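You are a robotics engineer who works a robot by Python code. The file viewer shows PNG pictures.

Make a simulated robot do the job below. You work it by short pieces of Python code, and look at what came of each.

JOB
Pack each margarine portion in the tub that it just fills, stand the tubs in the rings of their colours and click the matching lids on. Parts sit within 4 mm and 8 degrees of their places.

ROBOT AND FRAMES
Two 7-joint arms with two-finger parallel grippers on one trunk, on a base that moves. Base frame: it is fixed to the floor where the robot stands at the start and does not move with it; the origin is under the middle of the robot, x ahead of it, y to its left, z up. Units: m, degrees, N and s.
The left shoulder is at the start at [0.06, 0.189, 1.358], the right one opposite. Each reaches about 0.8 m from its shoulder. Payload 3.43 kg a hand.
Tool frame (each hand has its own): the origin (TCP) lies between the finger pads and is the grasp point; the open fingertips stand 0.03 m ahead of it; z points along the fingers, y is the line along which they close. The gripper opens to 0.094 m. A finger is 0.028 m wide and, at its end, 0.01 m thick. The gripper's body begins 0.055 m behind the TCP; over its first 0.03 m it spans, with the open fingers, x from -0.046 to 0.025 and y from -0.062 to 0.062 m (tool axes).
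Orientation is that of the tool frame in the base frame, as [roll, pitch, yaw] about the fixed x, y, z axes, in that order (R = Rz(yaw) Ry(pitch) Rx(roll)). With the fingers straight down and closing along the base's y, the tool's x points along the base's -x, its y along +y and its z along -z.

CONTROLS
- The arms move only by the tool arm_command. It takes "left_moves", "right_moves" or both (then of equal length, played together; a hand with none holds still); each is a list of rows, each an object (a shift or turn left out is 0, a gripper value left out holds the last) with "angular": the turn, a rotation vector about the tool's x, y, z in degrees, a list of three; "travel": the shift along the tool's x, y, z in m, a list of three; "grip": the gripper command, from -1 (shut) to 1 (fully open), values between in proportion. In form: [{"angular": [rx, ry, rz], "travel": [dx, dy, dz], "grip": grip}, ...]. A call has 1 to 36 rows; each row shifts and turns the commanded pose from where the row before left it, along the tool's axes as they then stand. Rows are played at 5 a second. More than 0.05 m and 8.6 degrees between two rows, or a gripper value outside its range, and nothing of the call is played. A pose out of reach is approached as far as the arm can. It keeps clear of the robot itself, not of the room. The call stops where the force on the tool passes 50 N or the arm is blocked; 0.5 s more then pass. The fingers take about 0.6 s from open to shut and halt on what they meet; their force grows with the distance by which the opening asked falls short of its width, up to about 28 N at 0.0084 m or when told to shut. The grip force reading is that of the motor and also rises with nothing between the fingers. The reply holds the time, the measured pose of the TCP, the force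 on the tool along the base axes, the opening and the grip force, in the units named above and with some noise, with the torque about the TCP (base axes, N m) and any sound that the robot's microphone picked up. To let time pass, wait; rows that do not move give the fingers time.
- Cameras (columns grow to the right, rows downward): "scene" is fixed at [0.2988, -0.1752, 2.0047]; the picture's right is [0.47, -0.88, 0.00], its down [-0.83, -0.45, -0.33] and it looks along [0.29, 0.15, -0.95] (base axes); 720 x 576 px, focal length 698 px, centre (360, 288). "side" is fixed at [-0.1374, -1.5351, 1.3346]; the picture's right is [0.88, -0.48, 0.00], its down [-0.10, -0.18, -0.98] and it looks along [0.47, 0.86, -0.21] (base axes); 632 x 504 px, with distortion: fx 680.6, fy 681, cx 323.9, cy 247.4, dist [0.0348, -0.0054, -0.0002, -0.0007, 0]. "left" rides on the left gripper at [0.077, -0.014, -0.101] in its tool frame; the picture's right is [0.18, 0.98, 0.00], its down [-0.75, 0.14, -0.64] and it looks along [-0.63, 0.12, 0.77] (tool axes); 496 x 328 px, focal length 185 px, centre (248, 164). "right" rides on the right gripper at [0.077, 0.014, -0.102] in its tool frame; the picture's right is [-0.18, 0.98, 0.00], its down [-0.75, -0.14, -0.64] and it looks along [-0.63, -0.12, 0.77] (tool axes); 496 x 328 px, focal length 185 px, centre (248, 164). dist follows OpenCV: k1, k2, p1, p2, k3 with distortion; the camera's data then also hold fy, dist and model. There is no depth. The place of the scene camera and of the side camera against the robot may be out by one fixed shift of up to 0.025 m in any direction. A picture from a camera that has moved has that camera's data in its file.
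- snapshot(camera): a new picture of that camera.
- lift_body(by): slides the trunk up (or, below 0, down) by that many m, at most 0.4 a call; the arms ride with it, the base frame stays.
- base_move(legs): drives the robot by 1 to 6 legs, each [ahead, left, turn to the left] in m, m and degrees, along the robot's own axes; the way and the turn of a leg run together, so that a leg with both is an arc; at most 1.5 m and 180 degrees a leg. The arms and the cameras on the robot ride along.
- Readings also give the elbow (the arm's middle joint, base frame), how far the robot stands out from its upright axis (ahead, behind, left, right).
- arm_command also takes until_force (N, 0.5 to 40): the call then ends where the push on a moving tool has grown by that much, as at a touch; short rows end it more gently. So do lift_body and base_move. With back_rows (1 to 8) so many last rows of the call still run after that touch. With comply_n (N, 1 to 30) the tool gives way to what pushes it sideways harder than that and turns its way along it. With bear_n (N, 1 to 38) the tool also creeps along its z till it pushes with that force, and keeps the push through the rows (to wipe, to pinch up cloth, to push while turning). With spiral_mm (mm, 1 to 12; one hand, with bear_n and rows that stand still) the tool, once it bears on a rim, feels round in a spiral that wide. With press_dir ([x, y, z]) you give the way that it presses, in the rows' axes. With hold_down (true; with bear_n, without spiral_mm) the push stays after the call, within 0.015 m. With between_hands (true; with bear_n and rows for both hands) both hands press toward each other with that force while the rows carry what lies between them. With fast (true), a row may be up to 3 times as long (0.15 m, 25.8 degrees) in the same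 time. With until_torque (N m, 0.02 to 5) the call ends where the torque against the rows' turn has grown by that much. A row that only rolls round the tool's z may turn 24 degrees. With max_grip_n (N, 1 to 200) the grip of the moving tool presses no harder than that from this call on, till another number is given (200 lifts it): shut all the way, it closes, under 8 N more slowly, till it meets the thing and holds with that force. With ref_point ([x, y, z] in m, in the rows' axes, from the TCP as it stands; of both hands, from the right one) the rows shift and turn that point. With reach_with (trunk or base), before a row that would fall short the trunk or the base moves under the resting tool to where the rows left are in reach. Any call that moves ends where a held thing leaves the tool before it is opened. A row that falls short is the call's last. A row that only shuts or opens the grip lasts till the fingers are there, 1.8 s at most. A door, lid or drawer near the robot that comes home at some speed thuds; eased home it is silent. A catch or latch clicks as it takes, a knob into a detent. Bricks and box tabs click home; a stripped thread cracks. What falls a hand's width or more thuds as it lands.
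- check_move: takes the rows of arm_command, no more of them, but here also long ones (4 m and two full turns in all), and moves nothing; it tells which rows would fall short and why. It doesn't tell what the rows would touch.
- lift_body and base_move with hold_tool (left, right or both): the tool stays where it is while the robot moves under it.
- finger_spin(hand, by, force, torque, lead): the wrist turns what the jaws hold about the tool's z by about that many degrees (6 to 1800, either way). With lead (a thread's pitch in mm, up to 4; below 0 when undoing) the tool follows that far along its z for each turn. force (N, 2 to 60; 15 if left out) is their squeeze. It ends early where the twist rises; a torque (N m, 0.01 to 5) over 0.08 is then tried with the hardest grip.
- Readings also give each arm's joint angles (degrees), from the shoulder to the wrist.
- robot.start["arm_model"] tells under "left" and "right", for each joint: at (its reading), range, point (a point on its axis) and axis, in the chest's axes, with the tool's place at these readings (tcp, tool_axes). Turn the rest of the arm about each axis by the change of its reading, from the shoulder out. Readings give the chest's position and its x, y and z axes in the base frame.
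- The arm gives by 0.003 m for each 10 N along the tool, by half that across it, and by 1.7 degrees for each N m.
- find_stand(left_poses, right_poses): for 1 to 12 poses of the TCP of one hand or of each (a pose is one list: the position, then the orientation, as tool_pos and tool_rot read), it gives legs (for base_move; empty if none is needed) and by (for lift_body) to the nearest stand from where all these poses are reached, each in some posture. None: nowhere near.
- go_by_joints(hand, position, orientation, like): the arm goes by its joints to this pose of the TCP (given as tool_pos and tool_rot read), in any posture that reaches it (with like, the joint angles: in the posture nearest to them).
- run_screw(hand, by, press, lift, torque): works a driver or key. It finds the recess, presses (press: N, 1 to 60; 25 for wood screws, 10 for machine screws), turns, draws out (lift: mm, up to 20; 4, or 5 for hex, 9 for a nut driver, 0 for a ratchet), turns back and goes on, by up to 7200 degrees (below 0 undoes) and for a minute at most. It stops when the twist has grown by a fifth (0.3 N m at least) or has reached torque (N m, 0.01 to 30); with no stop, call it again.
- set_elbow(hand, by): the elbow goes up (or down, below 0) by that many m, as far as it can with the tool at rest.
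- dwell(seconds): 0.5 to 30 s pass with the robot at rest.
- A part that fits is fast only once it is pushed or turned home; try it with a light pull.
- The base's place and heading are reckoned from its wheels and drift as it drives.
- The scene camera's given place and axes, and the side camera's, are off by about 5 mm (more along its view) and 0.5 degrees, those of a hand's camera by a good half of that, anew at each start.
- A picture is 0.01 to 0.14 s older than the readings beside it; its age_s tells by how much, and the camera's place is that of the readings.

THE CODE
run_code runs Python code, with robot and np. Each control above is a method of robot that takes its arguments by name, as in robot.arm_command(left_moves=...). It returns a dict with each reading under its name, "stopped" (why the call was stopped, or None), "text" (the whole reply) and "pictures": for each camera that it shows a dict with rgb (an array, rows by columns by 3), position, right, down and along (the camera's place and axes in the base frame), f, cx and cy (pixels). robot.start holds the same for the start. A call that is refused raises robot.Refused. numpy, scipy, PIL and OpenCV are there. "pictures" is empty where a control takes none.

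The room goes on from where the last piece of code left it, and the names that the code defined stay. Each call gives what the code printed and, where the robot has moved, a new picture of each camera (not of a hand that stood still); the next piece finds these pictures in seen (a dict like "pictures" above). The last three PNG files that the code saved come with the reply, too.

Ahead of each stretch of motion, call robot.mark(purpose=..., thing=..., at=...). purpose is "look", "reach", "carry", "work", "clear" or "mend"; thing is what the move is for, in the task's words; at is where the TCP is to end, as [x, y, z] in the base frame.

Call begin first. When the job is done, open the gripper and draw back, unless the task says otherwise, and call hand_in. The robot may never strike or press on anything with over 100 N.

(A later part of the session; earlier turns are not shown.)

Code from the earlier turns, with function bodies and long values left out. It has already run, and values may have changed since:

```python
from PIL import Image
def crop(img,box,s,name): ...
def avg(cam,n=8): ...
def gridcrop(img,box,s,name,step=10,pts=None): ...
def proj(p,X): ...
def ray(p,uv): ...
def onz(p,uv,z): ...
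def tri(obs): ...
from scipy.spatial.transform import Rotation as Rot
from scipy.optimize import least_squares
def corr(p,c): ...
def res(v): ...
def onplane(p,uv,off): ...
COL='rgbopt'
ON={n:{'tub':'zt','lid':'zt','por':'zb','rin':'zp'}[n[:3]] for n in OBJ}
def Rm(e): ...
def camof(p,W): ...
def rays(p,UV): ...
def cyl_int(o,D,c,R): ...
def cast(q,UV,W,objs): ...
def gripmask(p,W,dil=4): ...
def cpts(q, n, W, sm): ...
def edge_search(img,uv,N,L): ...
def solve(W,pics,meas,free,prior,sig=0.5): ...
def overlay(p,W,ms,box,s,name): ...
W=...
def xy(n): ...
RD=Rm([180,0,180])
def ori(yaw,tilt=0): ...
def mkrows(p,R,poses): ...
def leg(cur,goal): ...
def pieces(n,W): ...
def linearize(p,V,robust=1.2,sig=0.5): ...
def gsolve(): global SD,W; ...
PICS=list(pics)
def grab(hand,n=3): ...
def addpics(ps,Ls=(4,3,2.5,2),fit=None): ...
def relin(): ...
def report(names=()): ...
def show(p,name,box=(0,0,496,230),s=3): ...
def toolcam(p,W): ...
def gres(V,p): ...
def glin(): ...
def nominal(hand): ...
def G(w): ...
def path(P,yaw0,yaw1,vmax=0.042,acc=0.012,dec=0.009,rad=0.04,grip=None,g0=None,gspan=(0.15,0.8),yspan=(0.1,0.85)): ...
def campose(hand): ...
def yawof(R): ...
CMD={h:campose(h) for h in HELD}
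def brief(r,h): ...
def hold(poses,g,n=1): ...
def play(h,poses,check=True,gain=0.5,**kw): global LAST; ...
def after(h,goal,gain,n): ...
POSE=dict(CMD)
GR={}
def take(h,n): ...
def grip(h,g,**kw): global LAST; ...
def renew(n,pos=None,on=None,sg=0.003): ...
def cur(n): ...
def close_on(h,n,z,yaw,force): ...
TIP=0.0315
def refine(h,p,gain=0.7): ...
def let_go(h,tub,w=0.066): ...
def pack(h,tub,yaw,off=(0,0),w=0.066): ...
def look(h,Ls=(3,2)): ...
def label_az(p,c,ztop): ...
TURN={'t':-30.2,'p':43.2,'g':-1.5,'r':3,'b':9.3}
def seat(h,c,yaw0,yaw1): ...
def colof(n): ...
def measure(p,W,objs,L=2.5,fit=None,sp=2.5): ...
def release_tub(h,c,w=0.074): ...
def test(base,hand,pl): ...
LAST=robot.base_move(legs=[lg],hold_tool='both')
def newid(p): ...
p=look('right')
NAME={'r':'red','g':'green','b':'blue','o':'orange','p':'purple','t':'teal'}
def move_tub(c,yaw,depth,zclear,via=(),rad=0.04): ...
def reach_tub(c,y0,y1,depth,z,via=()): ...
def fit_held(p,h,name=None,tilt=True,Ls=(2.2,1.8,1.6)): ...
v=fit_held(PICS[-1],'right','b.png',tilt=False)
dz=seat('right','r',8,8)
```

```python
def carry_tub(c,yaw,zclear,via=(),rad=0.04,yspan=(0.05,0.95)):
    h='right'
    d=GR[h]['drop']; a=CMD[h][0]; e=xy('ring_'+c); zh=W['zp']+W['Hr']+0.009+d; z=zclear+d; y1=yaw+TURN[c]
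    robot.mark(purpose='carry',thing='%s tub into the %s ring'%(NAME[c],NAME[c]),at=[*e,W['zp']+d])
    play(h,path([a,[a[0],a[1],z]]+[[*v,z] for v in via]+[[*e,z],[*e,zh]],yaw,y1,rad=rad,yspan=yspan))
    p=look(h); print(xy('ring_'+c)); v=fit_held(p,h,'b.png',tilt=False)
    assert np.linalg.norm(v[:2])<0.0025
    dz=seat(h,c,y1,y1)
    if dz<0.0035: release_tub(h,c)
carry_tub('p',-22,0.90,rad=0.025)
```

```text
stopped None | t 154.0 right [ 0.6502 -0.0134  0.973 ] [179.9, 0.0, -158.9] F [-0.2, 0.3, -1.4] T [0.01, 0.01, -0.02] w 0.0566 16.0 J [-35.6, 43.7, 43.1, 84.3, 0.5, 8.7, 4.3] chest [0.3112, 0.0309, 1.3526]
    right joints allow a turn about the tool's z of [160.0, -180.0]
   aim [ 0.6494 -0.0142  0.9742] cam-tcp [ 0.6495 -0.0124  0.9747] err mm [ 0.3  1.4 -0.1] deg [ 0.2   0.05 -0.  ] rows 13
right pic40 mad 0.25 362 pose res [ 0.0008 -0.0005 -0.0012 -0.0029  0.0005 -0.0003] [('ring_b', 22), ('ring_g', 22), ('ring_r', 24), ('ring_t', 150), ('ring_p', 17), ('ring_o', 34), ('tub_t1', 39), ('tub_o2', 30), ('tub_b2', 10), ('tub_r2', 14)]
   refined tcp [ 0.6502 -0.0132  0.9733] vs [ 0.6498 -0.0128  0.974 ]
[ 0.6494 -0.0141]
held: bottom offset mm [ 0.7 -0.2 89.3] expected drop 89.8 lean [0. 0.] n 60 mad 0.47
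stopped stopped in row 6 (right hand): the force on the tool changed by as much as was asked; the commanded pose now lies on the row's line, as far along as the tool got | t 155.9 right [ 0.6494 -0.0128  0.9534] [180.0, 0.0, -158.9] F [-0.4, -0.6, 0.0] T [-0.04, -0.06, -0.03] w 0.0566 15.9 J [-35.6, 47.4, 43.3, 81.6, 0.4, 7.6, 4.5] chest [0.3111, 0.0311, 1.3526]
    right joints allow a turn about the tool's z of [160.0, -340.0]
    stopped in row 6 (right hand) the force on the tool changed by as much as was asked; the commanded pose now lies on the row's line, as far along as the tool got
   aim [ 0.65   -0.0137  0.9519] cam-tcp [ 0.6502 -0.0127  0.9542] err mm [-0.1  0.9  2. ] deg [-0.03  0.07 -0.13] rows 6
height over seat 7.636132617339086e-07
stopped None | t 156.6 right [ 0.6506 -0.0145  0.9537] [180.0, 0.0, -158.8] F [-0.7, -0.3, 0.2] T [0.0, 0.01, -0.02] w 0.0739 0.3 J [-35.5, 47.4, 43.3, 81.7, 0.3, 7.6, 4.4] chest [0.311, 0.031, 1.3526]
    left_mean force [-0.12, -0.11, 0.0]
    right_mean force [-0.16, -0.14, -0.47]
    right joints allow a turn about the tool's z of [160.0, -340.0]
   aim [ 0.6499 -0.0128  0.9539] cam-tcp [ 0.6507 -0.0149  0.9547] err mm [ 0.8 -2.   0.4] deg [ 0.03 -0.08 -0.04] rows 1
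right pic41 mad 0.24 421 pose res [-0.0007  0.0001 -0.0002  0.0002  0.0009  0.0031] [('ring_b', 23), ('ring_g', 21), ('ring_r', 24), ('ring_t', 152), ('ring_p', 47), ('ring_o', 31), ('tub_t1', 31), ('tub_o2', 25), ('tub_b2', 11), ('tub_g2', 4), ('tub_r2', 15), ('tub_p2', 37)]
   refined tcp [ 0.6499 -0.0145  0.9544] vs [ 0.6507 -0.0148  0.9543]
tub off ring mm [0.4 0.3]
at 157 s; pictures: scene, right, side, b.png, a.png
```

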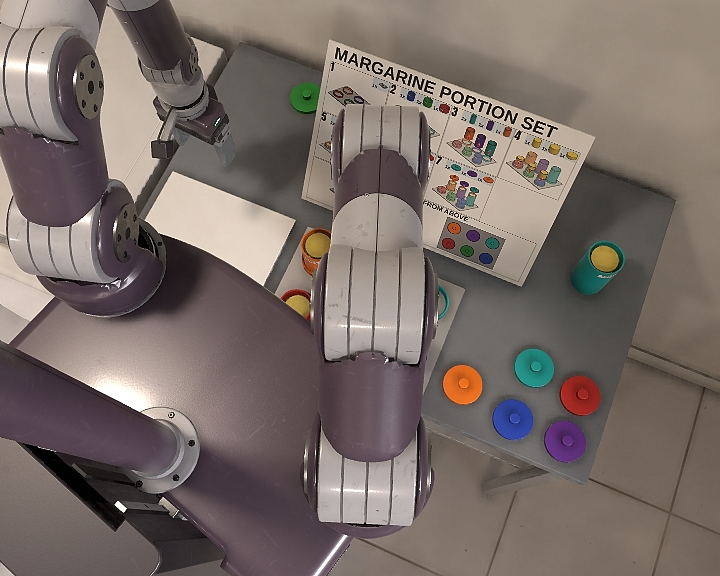

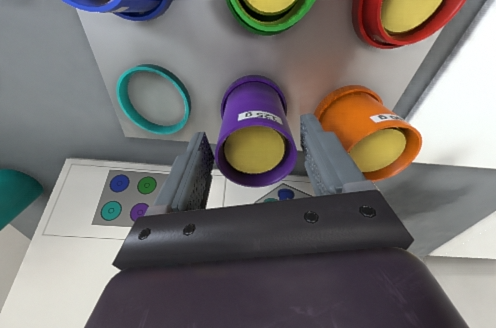

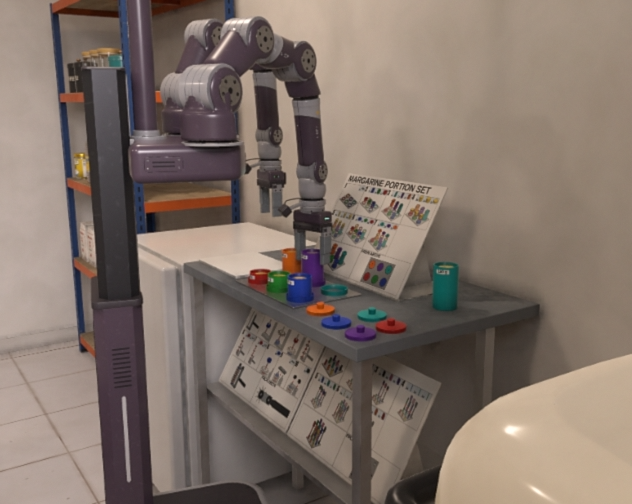

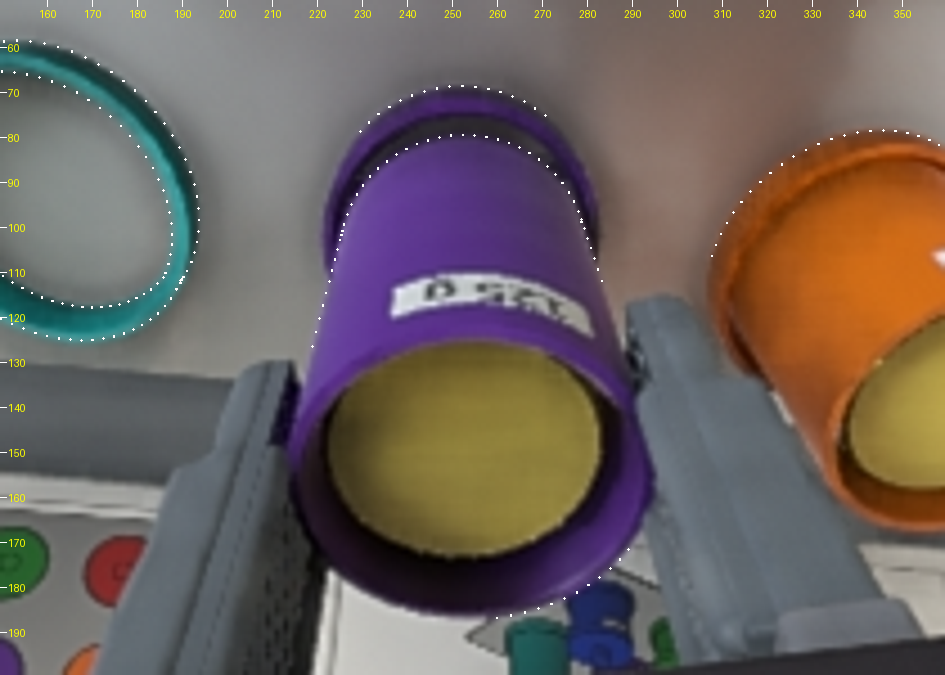

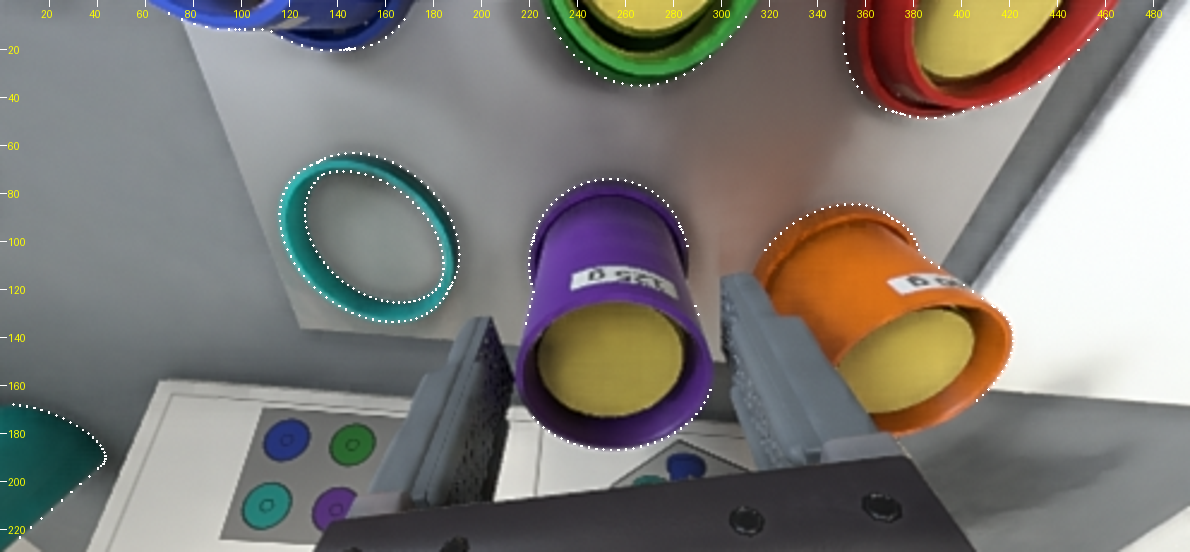

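```python
reach_tub('t',21.2,6,0.028,1.022,via=[(0.71,-0.30)])
close_on('right',cur('tub_t'),W['zt']+W['tub_t.h']+TIP-0.028,6,18)
carry_tub('t',6,0.903,via=[(0.685,-0.305)],rad=0.04,yspan=(0.15,0.9))
```

```text
stopped None | t 160.5 right [ 0.829  -0.3367  0.9667] [-179.9, 0.1, -173.9] F [1.1, 0.7, 0.4] T [0.05, 0.04, 0.02] w 0.0739 0.0 J [9.4, 75.8, 16.8, 45.2, -0.1, 41.9, -25.0] chest [0.3121, 0.029, 1.3535]
    right joints allow a turn about the tool's z of [190.0, -140.0]
   aim [ 0.8304 -0.3361  0.9652] cam-tcp [ 0.8297 -0.3359  0.9665] err mm [-1.  -0.1  1.3] deg [-0.12 -0.22  0.12] rows 17
right pic42 mad 0.13 86 pose res [ 0.0004 -0.0007  0.0003  0.0001 -0.0007 -0.0005] [('tub_t1', 86)]
   refined tcp [ 0.8301 -0.3366  0.9668] vs [ 0.8294 -0.3362  0.9666]
[ 0.8303 -0.336 ]
stopped None | t 161.9 right [ 0.83   -0.337   0.9651] [-179.8, 0.0, -173.9] F [0.1, -1.3, -0.3] T [0.0, -0.02, 0.01] w 0.0573 15.8 J [9.2, 76.3, 16.5, 44.8, -0.3, 42.2, -24.8] chest [0.3122, 0.0288, 1.3535]
    right joints allow a turn about the tool's z of [190.0, -140.0]
   aim [ 0.8303 -0.336   0.9652] cam-tcp [ 0.8314 -0.3353  0.9656] err mm [0.6 0.1 0.3] deg [-0.2  -0.05 -0.02] rows 2
holding tub_t1 {'n': 'tub_t1', 'drop': np.float64(0.10566670530129996)}
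stopped None | t 164.9 right [ 0.6572 -0.1134  0.9917] [-179.8, 0.1, 155.9] F [0.7, 0.1, -1.6] T [-0.01, 0.0, 0.01] w 0.0573 16.0 J [-19.4, 38.2, 45.1, 90.8, -1.8, 5.8, 35.6] chest [0.3124, 0.0316, 1.3529]
    right joints allow a turn about the tool's z of [300.0, -360.0]
   aim [ 0.6584 -0.1134  0.9902] cam-tcp [ 0.6571 -0.1125  0.9911] err mm [-1.3  0.6  1.2] deg [-0.23 -0.13 -0.05] rows 13
right pic43 mad 0.18 470 pose res [ 0.0003  0.0004 -0.0009 -0.0013  0.0003  0.0015] [('ring_b', 27), ('ring_t', 12), ('ring_p', 32), ('lid_o', 76), ('lid_b', 75), ('lid_p', 60), ('lid_t', 61), ('lid_r', 57), ('tub_b2', 27), ('tub_p2', 43)]
   refined tcp [ 0.6574 -0.1122  0.9902] vs [ 0.6571 -0.1128  0.9913]
[ 0.6583 -0.1135]
held: bottom offset mm [  1.8   0.3 104.5] expected drop 105.7 lean [0. 0.] n 55 mad 0.42
stopped stopped in row 7 (right hand): the force on the tool changed by as much as was asked; the commanded pose now lies on the row's line, as far along as the tool got | t 167.1 right [ 0.6607 -0.1141  0.9697] [-179.7, 0.0, 155.9] F [0.7, -1.9, 0.0] T [-0.15, 0.02, -0.02] w 0.0573 16.2 J [-19.1, 42.3, 45.2, 87.3, -2.6, 5.1, 36.2] chest [0.3121, 0.0319, 1.3529]
    right joints allow a turn about the tool's z of [300.0, -200.0]
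    stopped in row 7 (right hand) the force on the tool changed by as much as was asked; the commanded pose now lies on the row's line, as far along as the tool got
   aim [ 0.6598 -0.1145  0.9679] cam-tcp [ 0.6599 -0.1136  0.9709] err mm [0.4 0.7 2.5] deg [-0.23 -0.01  0.04] rows 7
height over seat 0.0004672482006580214
stopped None | t 167.8 right [ 0.6602 -0.1146  0.9696] [179.9, -0.1, 155.8] F [0.1, 0.2, -0.2] T [0.0, 0.0, 0.01] w 0.0745 0.0 J [-18.7, 42.7, 44.7, 87.7, 1.4, 4.9, 31.8] chest [0.3121, 0.0318, 1.3529]
    left_mean force [-0.03, 0.16, -0.34]
    right_mean force [-0.21, -0.07, -0.56]
    right joints allow a turn about the tool's z of [300.0, -200.0]
   aim [ 0.6602 -0.1138  0.9704] cam-tcp [ 0.6609 -0.1136  0.9689] err mm [ 0.4 -0.2 -1.2] deg [0.28 0.17 0.09] rows 1
right pic44 mad 0.19 551 pose res [-0.0008 -0.0003  0.0005 -0.0014 -0.0004 -0.0011] [('ring_b', 28), ('ring_t', 52), ('ring_p', 30), ('lid_o', 75), ('lid_b', 80), ('lid_p', 68), ('lid_t', 47), ('lid_r', 63), ('tub_b2', 25), ('tub_p2', 41), ('tub_t2', 42)]
   refined tcp [ 0.6601 -0.1142  0.9695] vs [ 0.6606 -0.114   0.9692]
tub off ring mm [1.2 0.4]
at 168 s; pictures: scene, right, side, b.png, a.png
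```

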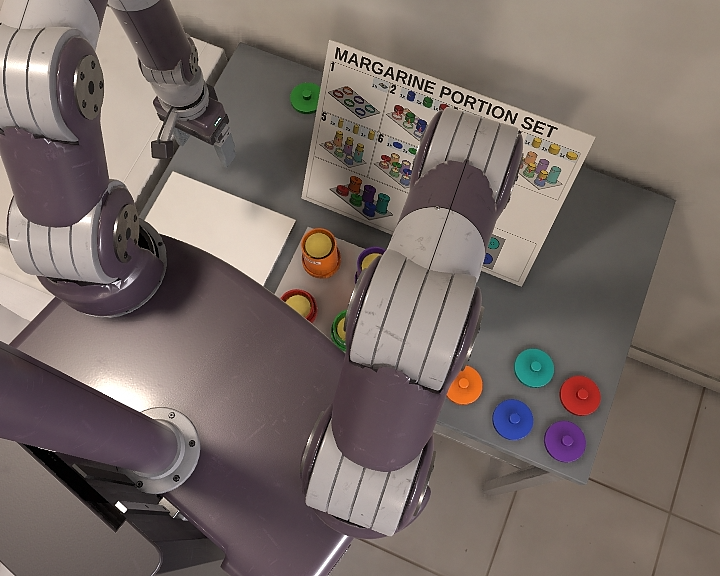

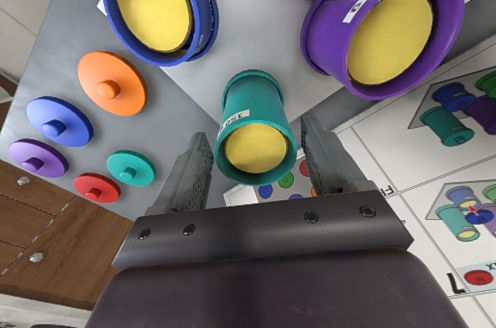

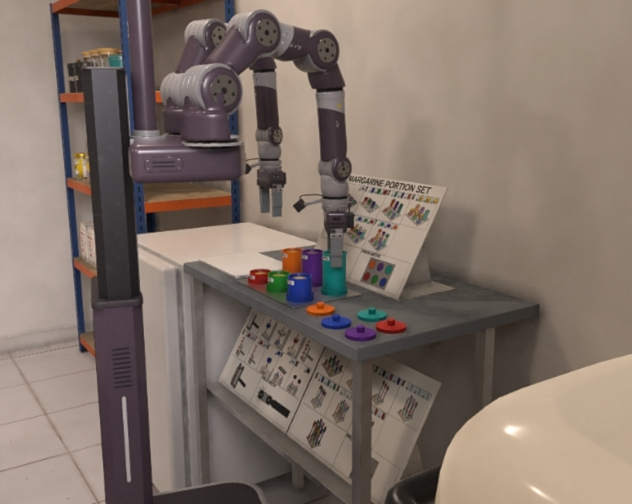

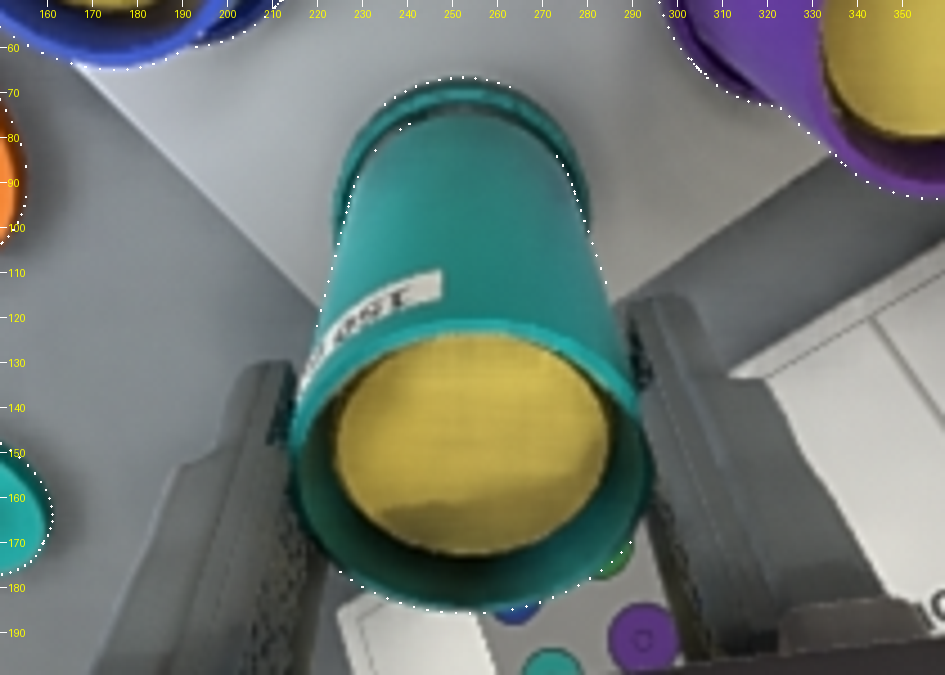

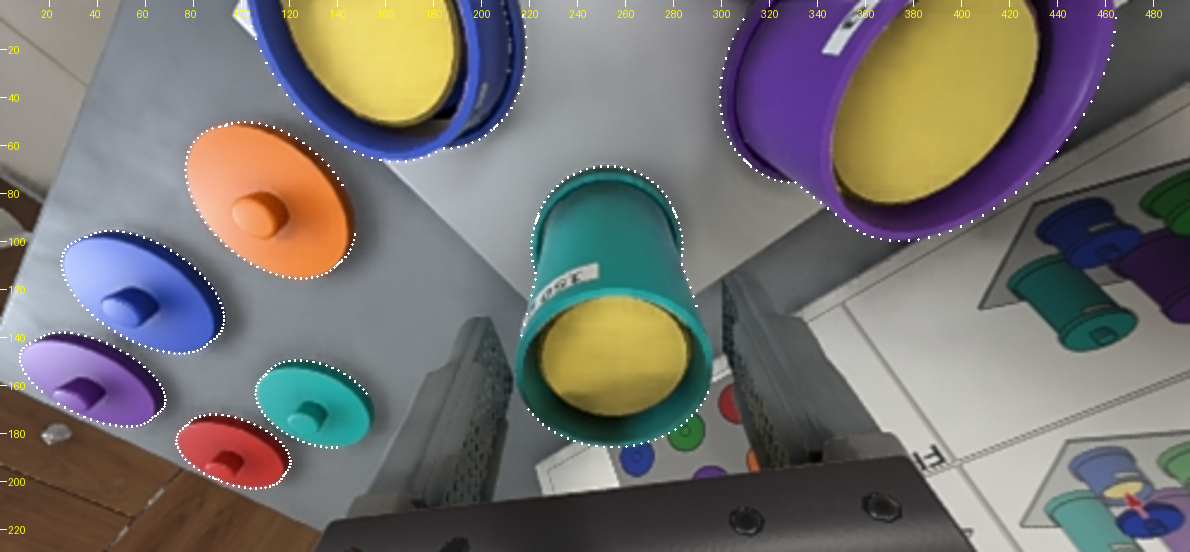

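```python
relin(); report(); print({c:round(W['tub_%s.h'%c],4) for c in COL})
def reach_lid(h,c,y0,y1,z,w0,via=(),gspan=(0.3,0.75)):
    n=cur('lid_'+c); a=CMD[h][0]; e=[*xy(n),W['zt']+W['Hl']+TIP+0.0035]
    robot.mark(purpose='reach',thing=NAME[c]+' lid',at=e)
    play(h,path([a,[a[0],a[1],z]]+list(via)+[[e[0],e[1],min(z,e[2]+0.075)],e],y0,y1,rad=0.035,yspan=(0.15,0.85),grip=G(0.036),g0=G(w0),gspan=gspan))
    p=look(h); print(xy(n)); assert LAST['stopped'] is None and np.linalg.norm(POSE[h][0]-e)<0.005
    overlay(p,W,p['ms'],(150,60,360,200),4.5,'c.png')
reach_lid('right','b',-24.2,-10,1.025,0.074)
gridcrop(grab('side',6)['rgb'],(295,285,415,350),10,'b.png')
```

```text
left [ 0.002   0.0008 -0.0034  0.002  -0.0015 -0.0004] [0.0002 0.0005 0.0007]
right [-0.0041 -0.0033  0.0003  0.0049 -0.0061 -0.0017] [0.0001 0.0005 0.0007]
{'zt': 0.8597, 'zb': 0.8701, 'zp': 0.8641, 'Rt': 0.029, 'Rp': 0.0234, 'Rl': 0.0324, 'Hl': 0.0083, 'Rk': 0.0082, 'Hk': 0.0213, 'Rro': 0.0339, 'Rri': 0.0301, 'Hr': 0.0115, 'fr0.0': -0.0015, 'fr0.1': 0.0023, 'fr0.5': 0.0022, 'fr1.0': 0.0003, 'fr1.1': -0.0007, 'fr1.5': 0.0028}
{'r': 0.0267, 'g': 0.0417, 'b': 0.0576, 'o': 0.0722, 'p': 0.0871, 't': 0.102}
stopped None | t 171.2 right [ 0.5463 -0.3211  0.9016] [179.7, -0.1, 170.0] F [0.6, -0.3, -0.6] T [-0.02, 0.0, 0.02] w 0.0351 0.1 J [27.2, 34.9, 82.6, 60.3, 4.3, 2.4, -31.2] chest [0.311, 0.0292, 1.3507]
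    right joints allow a turn about the tool's z of [360.0, -140.0]
   aim [ 0.5466 -0.3224  0.903 ] cam-tcp [ 0.5478 -0.3211  0.9018] err mm [ 0.6  1.3 -1.3] deg [0.23 0.18 0.  ] rows 13
right pic45 mad 0.11 213 pose res [-0.0011 -0.0007  0.0006 -0.0006 -0.0008 -0.0006] [('ring_b', 12), ('ring_t', 31), ('lid_o', 83), ('lid_b', 34), ('lid_p', 43), ('lid_t', 10)]
   refined tcp [ 0.5467 -0.3219  0.9024] vs [ 0.5472 -0.3211  0.9017]
[ 0.5468 -0.3223]
at 171 s; pictures: scene, right, side, c.png, b.png
```

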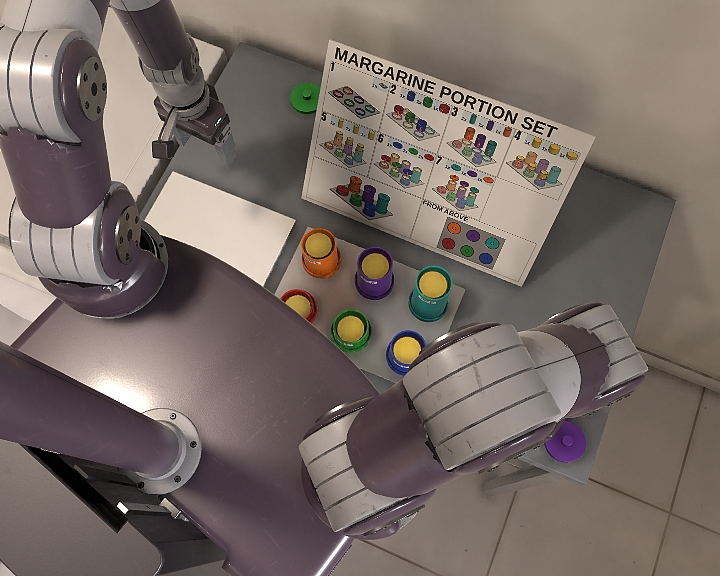

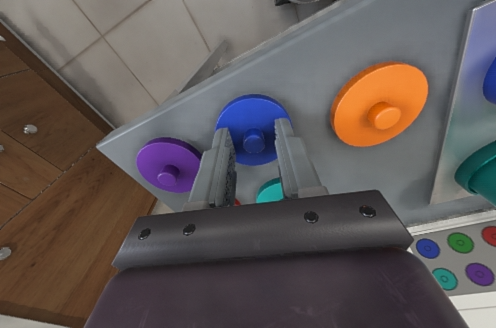

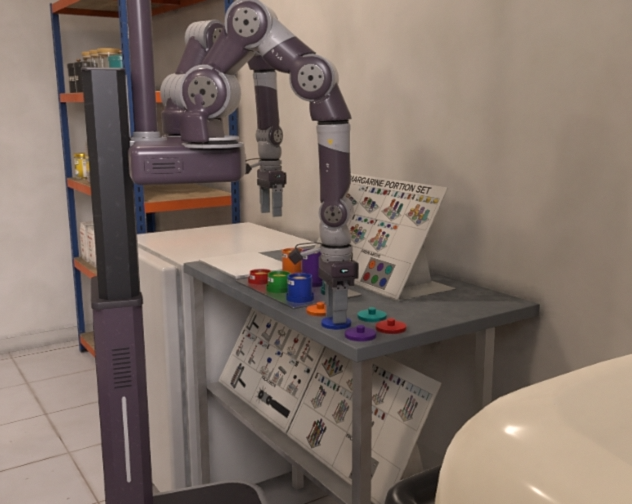

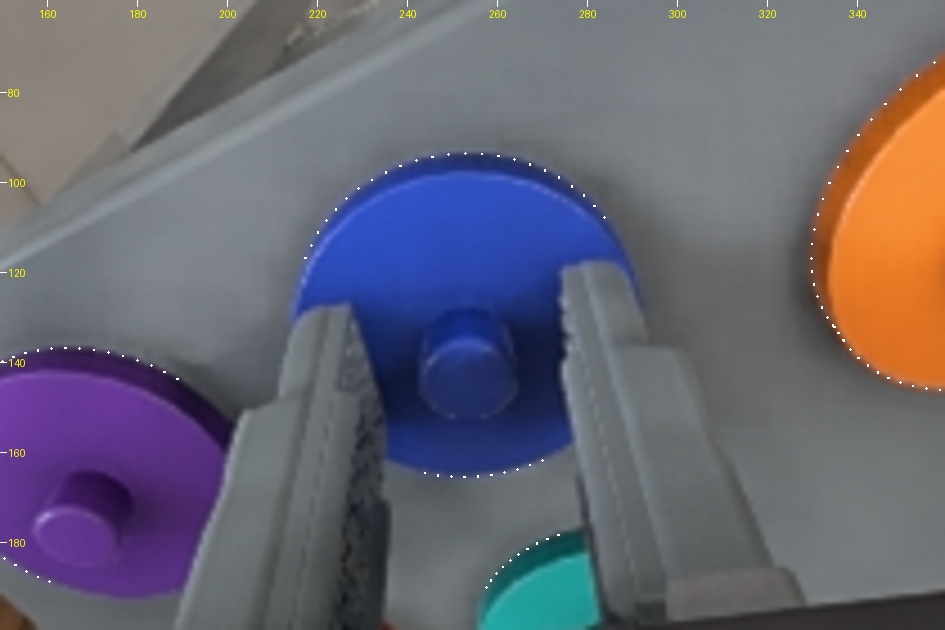

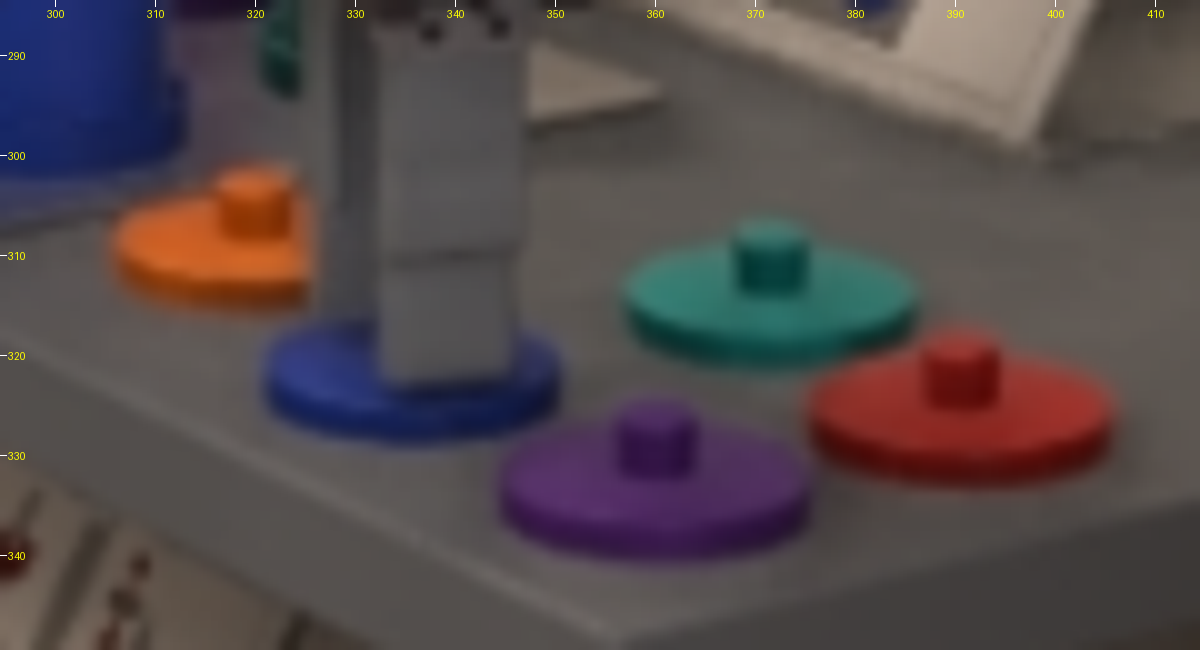

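```python
def carry_lid(h,c,y0,y1,zclear,via=(),rad=0.03,yspan=(0.15,0.85)):
    close_on(h,cur('lid_'+c),W['zt']+W['Hl']+TIP+0.0008,y0,200)
    p=grab(h); v0=fit_held(p,h,tilt=False)
    d=GR[h]['drop']; a=CMD[h][0]; n=cur('tub_'+c); e=xy(n)-(ori(y1)@[v0[0],v0[1],0])[:2]; rim=W['zp']+W['tub_%s.h'%c]; z=zclear+d
    robot.mark(purpose='carry',thing='%s lid onto the %s tub'%(NAME[c],NAME[c]),at=[*e,rim+d-0.005])
    play(h,path([a,[a[0],a[1],z]]+[[*v,z] for v in via]+[[*e,max(z,rim+d+0.025)],[*e,rim+d+0.008]],y0,y1,rad=rad,yspan=yspan))
    p=look(h); print(xy(n),'rim',rim); v=fit_held(p,h,'a.png',tilt=False); GR[h]['v']=(v+v0)/2
    sidecrop(c,'b.png')
def sidecrop(c,name):
    s=grab('side',6); u=proj(camof(s,W),[*xy('ring_'+c),W['zp']+W['tub_%s.h'%c]])[0].astype(int)
    gridcrop(s['rgb'],(u[0]-40,u[1]-30,u[0]+40,u[1]+30),11,name)
carry_lid('right','b',-10,5,0.945)
```

```text
stopped None | t 171.9 right [ 0.547  -0.3232  0.9009] [179.7, 0.1, 170.0] F [0.2, -0.7, 0.1] T [0.01, 0.01, 0.01] w 0.0159 27.8 J [27.5, 36.2, 81.7, 60.3, 14.2, 1.8, -41.5] chest [0.3105, 0.0289, 1.3518]
    right joints allow a turn about the tool's z of [360.0, -140.0]
   aim [ 0.5468 -0.3223  0.9003] cam-tcp [ 0.5473 -0.3221  0.9011] err mm [ 0.4 -0.2  0.8] deg [ 0.37 -0.15  0.09] rows 2
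holding lid_b {'n': 'lid_b', 'drop': np.float64(0.041377316057930824)}
held: bottom offset mm [-0.3 -0.3 40.9] expected drop 41.4 lean [ 0. -0.] n 54 mad 0.18
stopped None | t 174.5 right [ 0.5583 -0.1205  0.9713] [179.9, 0.2, -175.0] F [0.5, -0.1, -0.3] T [0.01, 0.01, -0.03] w 0.0159 27.4 J [-21.1, 26.4, 69.3, 92.0, 0.1, -7.9, 6.3] chest [0.3107, 0.0301, 1.3564]
    right joints allow a turn about the tool's z of [330.0, -340.0]
   aim [ 0.5584 -0.1223  0.971 ] cam-tcp [ 0.5584 -0.1218  0.9718] err mm [0.  1.  0.5] deg [-0.   -0.2  -0.02] rows 11
right pic46 mad 0.16 564 pose res [-0.0002  0.0007 -0.0014 -0.0011  0.0002 -0.0001] [('ring_b', 36), ('ring_g', 54), ('ring_r', 51), ('ring_p', 17), ('ring_o', 54), ('lid_o', 82), ('lid_p', 50), ('lid_t', 66), ('lid_r', 66), ('tub_o2', 19), ('tub_g2', 46), ('tub_r2', 17), ('tub_p2', 6)]
   refined tcp [ 0.5582 -0.1212  0.9703] vs [ 0.5584 -0.1213  0.9716]
[ 0.5587 -0.1226] rim 0.9216726366251307
held: bottom offset mm [ 0.5 -0.3 41.9] expected drop 41.4 lean [-0.  0.] n 48 mad 0.8
at 174 s; pictures: scene, right, side, a.png, b.png
```

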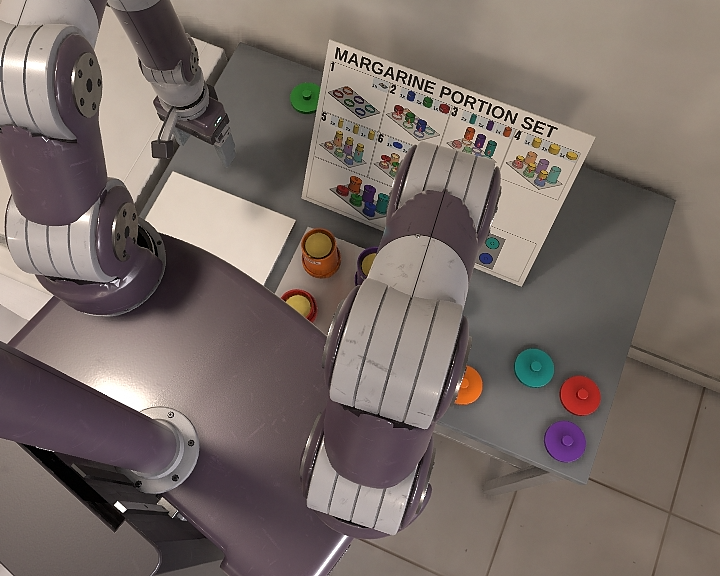

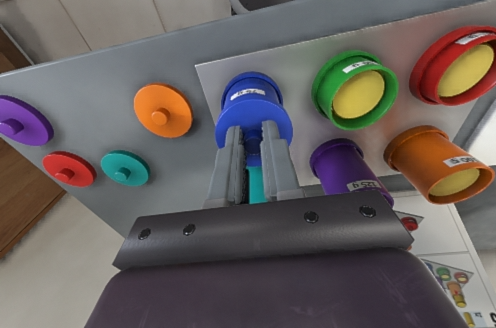

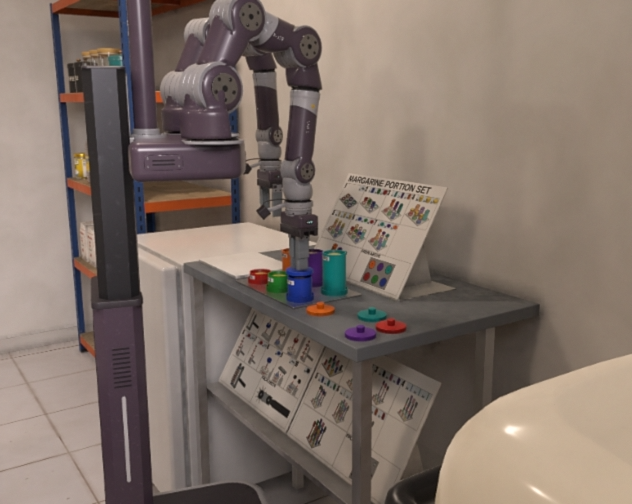

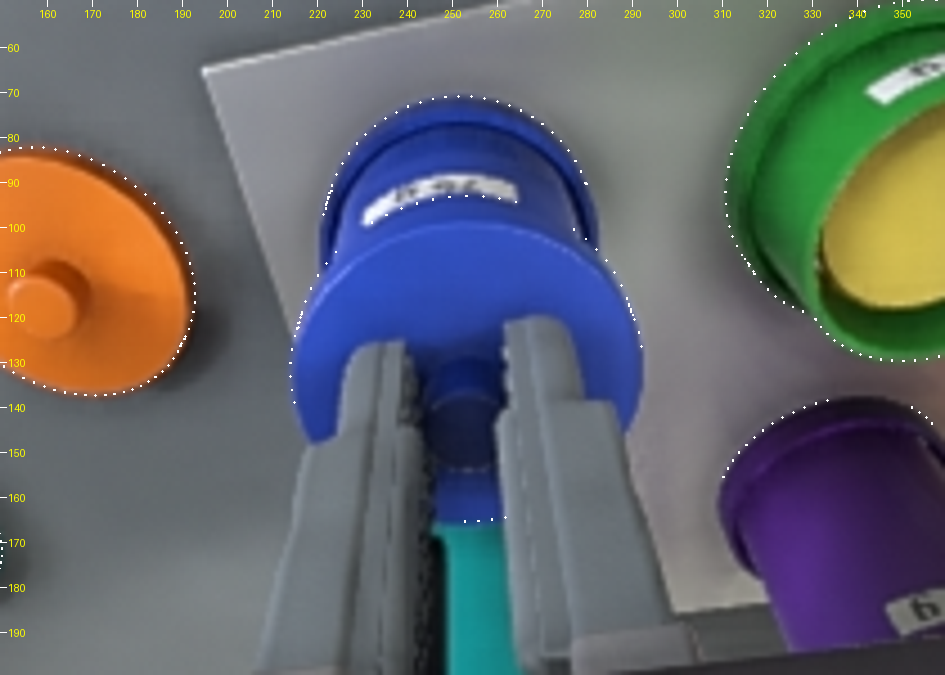

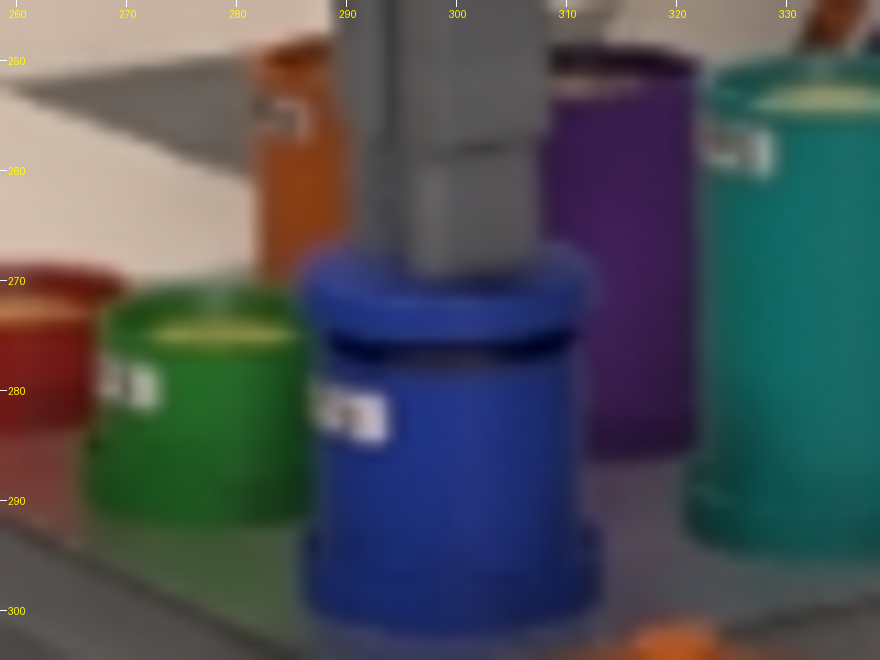

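```python
def set_lid(h,c,yaw,f=5):
    v=GR[h]['v']; d=GR[h]['drop']; e=xy(cur('tub_'+c))-(ori(yaw)@[v[0],v[1],0])[:2]; a=CMD[h][0]; z0=W['zp']+W['tub_%s.h'%c]+d; GR[h]['z0']=z0
    play(h,path([a,[*e,a[2]-0.003],[*e,z0-0.009]],yaw,yaw,vmax=0.003,rad=0.002),until_force=f); print('lid bottom vs rim mm',1000*(POSE[h][0][2]-z0))
set_lid('right','b',5); print(LAST['text'])
sidecrop('b','b.png'); p=look('right'); gridcrop(p['rgb'],(150,50,360,200),4.5,'a.png')
```

```text
stopped stopped in row 6 (right hand): the force on the tool changed by as much as was asked; the commanded pose now lies on the row's line, as far along as the tool got | t 176.4 right [ 0.5581 -0.1219  0.9577] [179.9, 0.2, -175.0] F [-0.2, -0.5, -0.2] T [0.01, 0.0, -0.04] w 0.0159 28.3 J [-20.8, 29.4, 69.7, 89.4, 0.1, -8.8, 6.0] chest [0.3107, 0.0302, 1.3563]
    right joints allow a turn about the tool's z of [330.0, -340.0]
    heard snap
    stopped in row 6 (right hand) the force on the tool changed by as much as was asked; the commanded pose now lies on the row's line, as far along as the tool got
   aim [ 0.5587 -0.1223  0.9541] cam-tcp [ 0.5583 -0.1221  0.9574] err mm [-0.5  0.2  3.4] deg [-0.03 -0.15 -0.01] rows 6
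lid bottom vs rim mm -5.578656209851318
t: 176.4
left_tool_pos: [0.6795, 0.3145, 1.0297]
left_tool_rot: [-179.9, 0.0, -179.9]
left_ft_force: [0.1, -0.2, -0.3]
left_wrist_torque: [-0.03, 0.01, 0.0]
left_width: 0.0741
left_grasp_force: 0.0
left_joint angles: [30.9, 28.6, 47.1, 99.2, 1.7, 5.0, -22.7]
left_elbow: [0.6214, 0.292, 1.5022]
right_tool_pos: [0.5581, -0.1219, 0.9577]
right_tool_rot: [179.9, 0.2, -175.0]
right_ft_force: [-0.2, -0.5, -0.2]
right_wrist_torque: [0.01, 0.0, -0.04]
right_width: 0.0159
right_grasp_force: 28.3
right_joint angles: [-20.8, 29.4, 69.7, 89.4, 0.1, -8.8, 6.0]
right_elbow: [0.5588, -0.1193, 1.4337]
right joints allow a turn about the tool's z of: [330.0, -340.0]
trunk travel left (down, up): [-0.929, 0.061]
robot x, y, heading: [0.3108, 0.0319, -9.8]
stands out: [0.367, 0.261, 0.396, 0.272]
chest position: [0.3107, 0.0302, 1.3563]
chest axes: [[0.9858, -0.1681, -0.0014], [0.1681, 0.9858, -0.0008], [0.0015, 0.0005, 1.0]]
heard: snap
stopped in row 6 (right hand): the force on the tool changed by as much as was asked; the commanded pose now lies on the row's line, as far along as the tool got
right pic47 mad 0.15 535 pose res [-0.      0.     -0.0001 -0.0006 -0.0006 -0.0002] [('ring_b', 28), ('ring_g', 54), ('ring_r', 44), ('ring_p', 17), ('ring_o', 52), ('lid_o', 80), ('lid_p', 44), ('lid_t', 68), ('lid_r', 71), ('tub_o2', 12), ('tub_g2', 48), ('tub_r2', 13), ('tub_p2', 4)]
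   refined tcp [ 0.5583 -0.1222  0.9573] vs [ 0.5582 -0.122   0.9575]
at 176 s; pictures: scene, right, side, b.png, a.png
```

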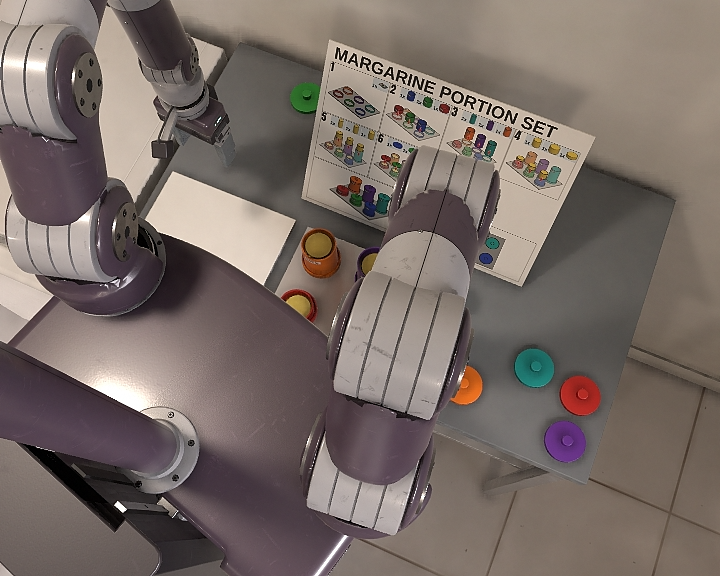

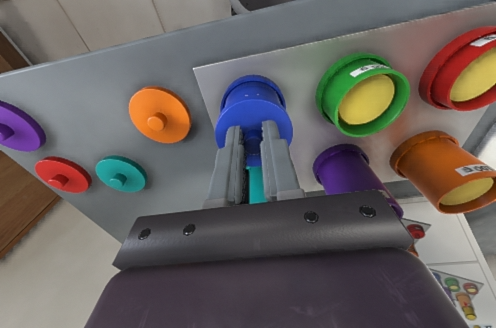

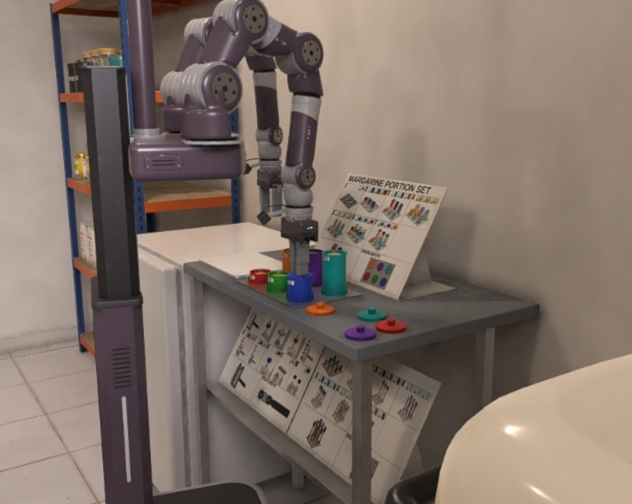

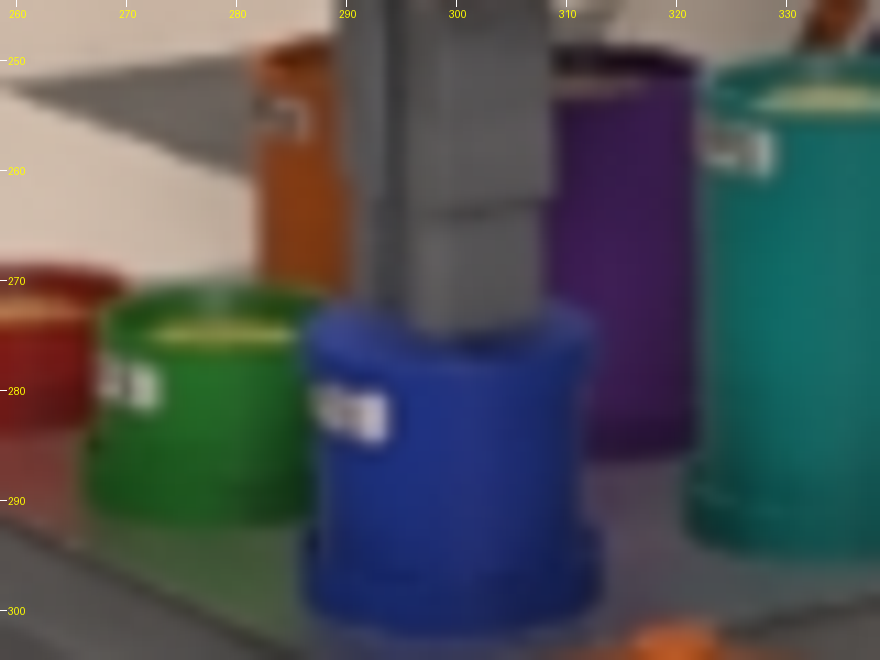

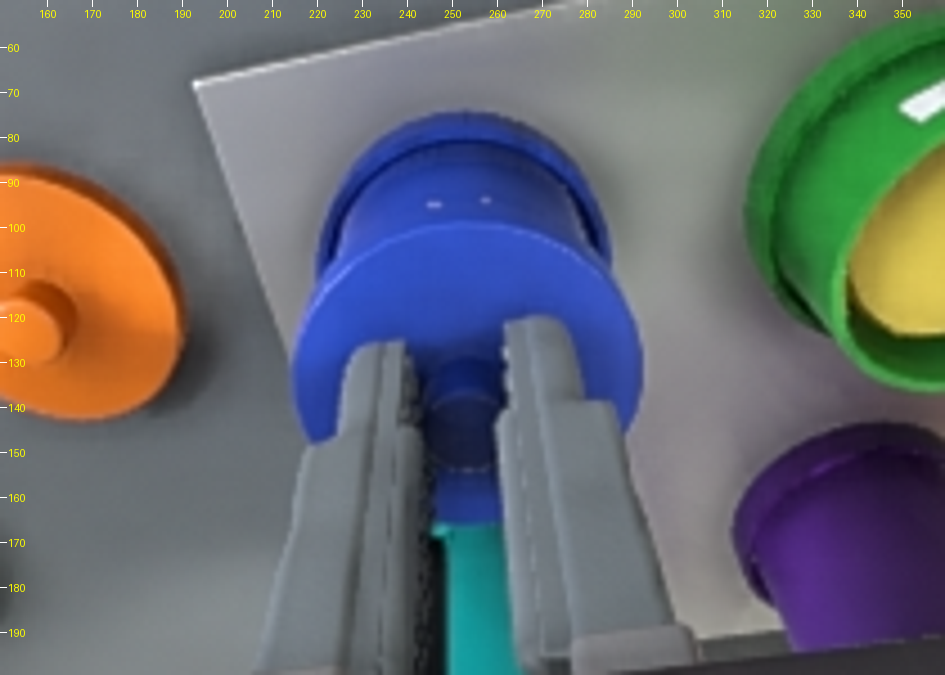

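```python
def pull_check(h,c,yaw):
    s0=grab('side',4); p0=grab(h); a=CMD[h][0].copy()
    robot.mark(purpose='work',thing='%s lid'%NAME[c],at=a.tolist())
    R=CMD[h][1]; play(h,[(a+[0,0,0.002],R,None),(a+[0,0,0.004],R,None),(a+[0,0,0.004],R,None),(a+[0,0,0.004],R,None)],gain=0.3)
    s1=grab('side',4); p1=grab(h); u=proj(camof(s0,W),[*xy('ring_'+c),W['zp']+W['tub_%s.h'%c]])[0].astype(int)
    A=[np.array(Image.fromarray(s['rgb']).crop((u[0]-25,u[1]-20,u[0]+25,u[1]+20)).resize((500,400),Image.BICUBIC)) for s in(s0,s1)]
    B=[np.array(Image.fromarray(s['rgb']).crop((200,60,300,140)).resize((500,400),Image.BICUBIC)) for s in(p0,p1)]
    Image.fromarray(np.vstack([np.hstack(A),np.hstack(B)])).save('c.png')
def press(h,c,f=15):
    a=CMD[h][0]; R=CMD[h][1]
    play(h,[(a-[0,0,0.002*k],R,None) for k in range(1,8)],until_force=f); print('lid bottom vs rim mm',1000*(POSE[h][0][2]-GR[h]['z0']))
pull_check('right','b',5); press('right','b')
sidecrop('b','b.png'); p=look('right'); gridcrop(p['rgb'],(150,50,360,200),4.5,'a.png')
```

```text
stopped None | t 177.9 right [ 0.5593 -0.1236  0.9612] [179.8, 0.1, -174.9] F [-0.4, 1.4, -1.9] T [0.2, 0.01, 0.02] w 0.0159 27.9 J [-20.2, 28.5, 69.6, 90.2, -1.7, -8.6, 7.1] chest [0.3105, 0.0306, 1.3564]
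    left_mean force [0.21, 0.04, -0.15]
    right_mean force [0.0, 0.19, -1.11]
    right joints allow a turn about the tool's z of [330.0, -340.0]
   aim [ 0.5583 -0.1221  0.9614] cam-tcp [ 0.5583 -0.1232  0.9614] err mm [ 0.5 -1.2 -0.1] deg [0.18 0.07 0.16] rows 4
stopped stopped in row 6 (right hand): the force on the tool changed by as much as was asked; the commanded pose now lies on the row's line, as far along as the tool got | t 179.6 right [ 0.5588 -0.1242  0.9568] [-179.9, 0.1, -175.0] F [-1.3, 0.3, 2.8] T [0.04, -0.01, 0.03] w 0.0159 28.4 J [-20.5, 29.6, 69.6, 89.3, 0.1, -8.6, 5.8] chest [0.31, 0.0315, 1.357]
    right joints allow a turn about the tool's z of [330.0, -340.0]
    stopped in row 6 (right hand) the force on the tool changed by as much as was asked; the commanded pose now lies on the row's line, as far along as the tool got
   aim [ 0.5584 -0.1225  0.9474] cam-tcp [ 0.5594 -0.1231  0.9585] err mm [ 0.8 -1.  10.5] deg [-0.01 -0.05 -0.09] rows 7
lid bottom vs rim mm -5.2528406447399645
right pic48 mad 0.14 533 pose res [-0.0004  0.0002 -0.0012 -0.0014  0.0005  0.0001] [('ring_b', 25), ('ring_g', 54), ('ring_r', 43), ('ring_p', 28), ('ring_o', 48), ('lid_o', 80), ('lid_p', 44), ('lid_t', 68), ('lid_r', 71), ('tub_o2', 12), ('tub_g2', 48), ('tub_r2', 12)]
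   refined tcp [ 0.559  -0.1231  0.9573] vs [ 0.5592 -0.1236  0.9578]
at 180 s; pictures: scene, side, c.png, b.png, a.png
```

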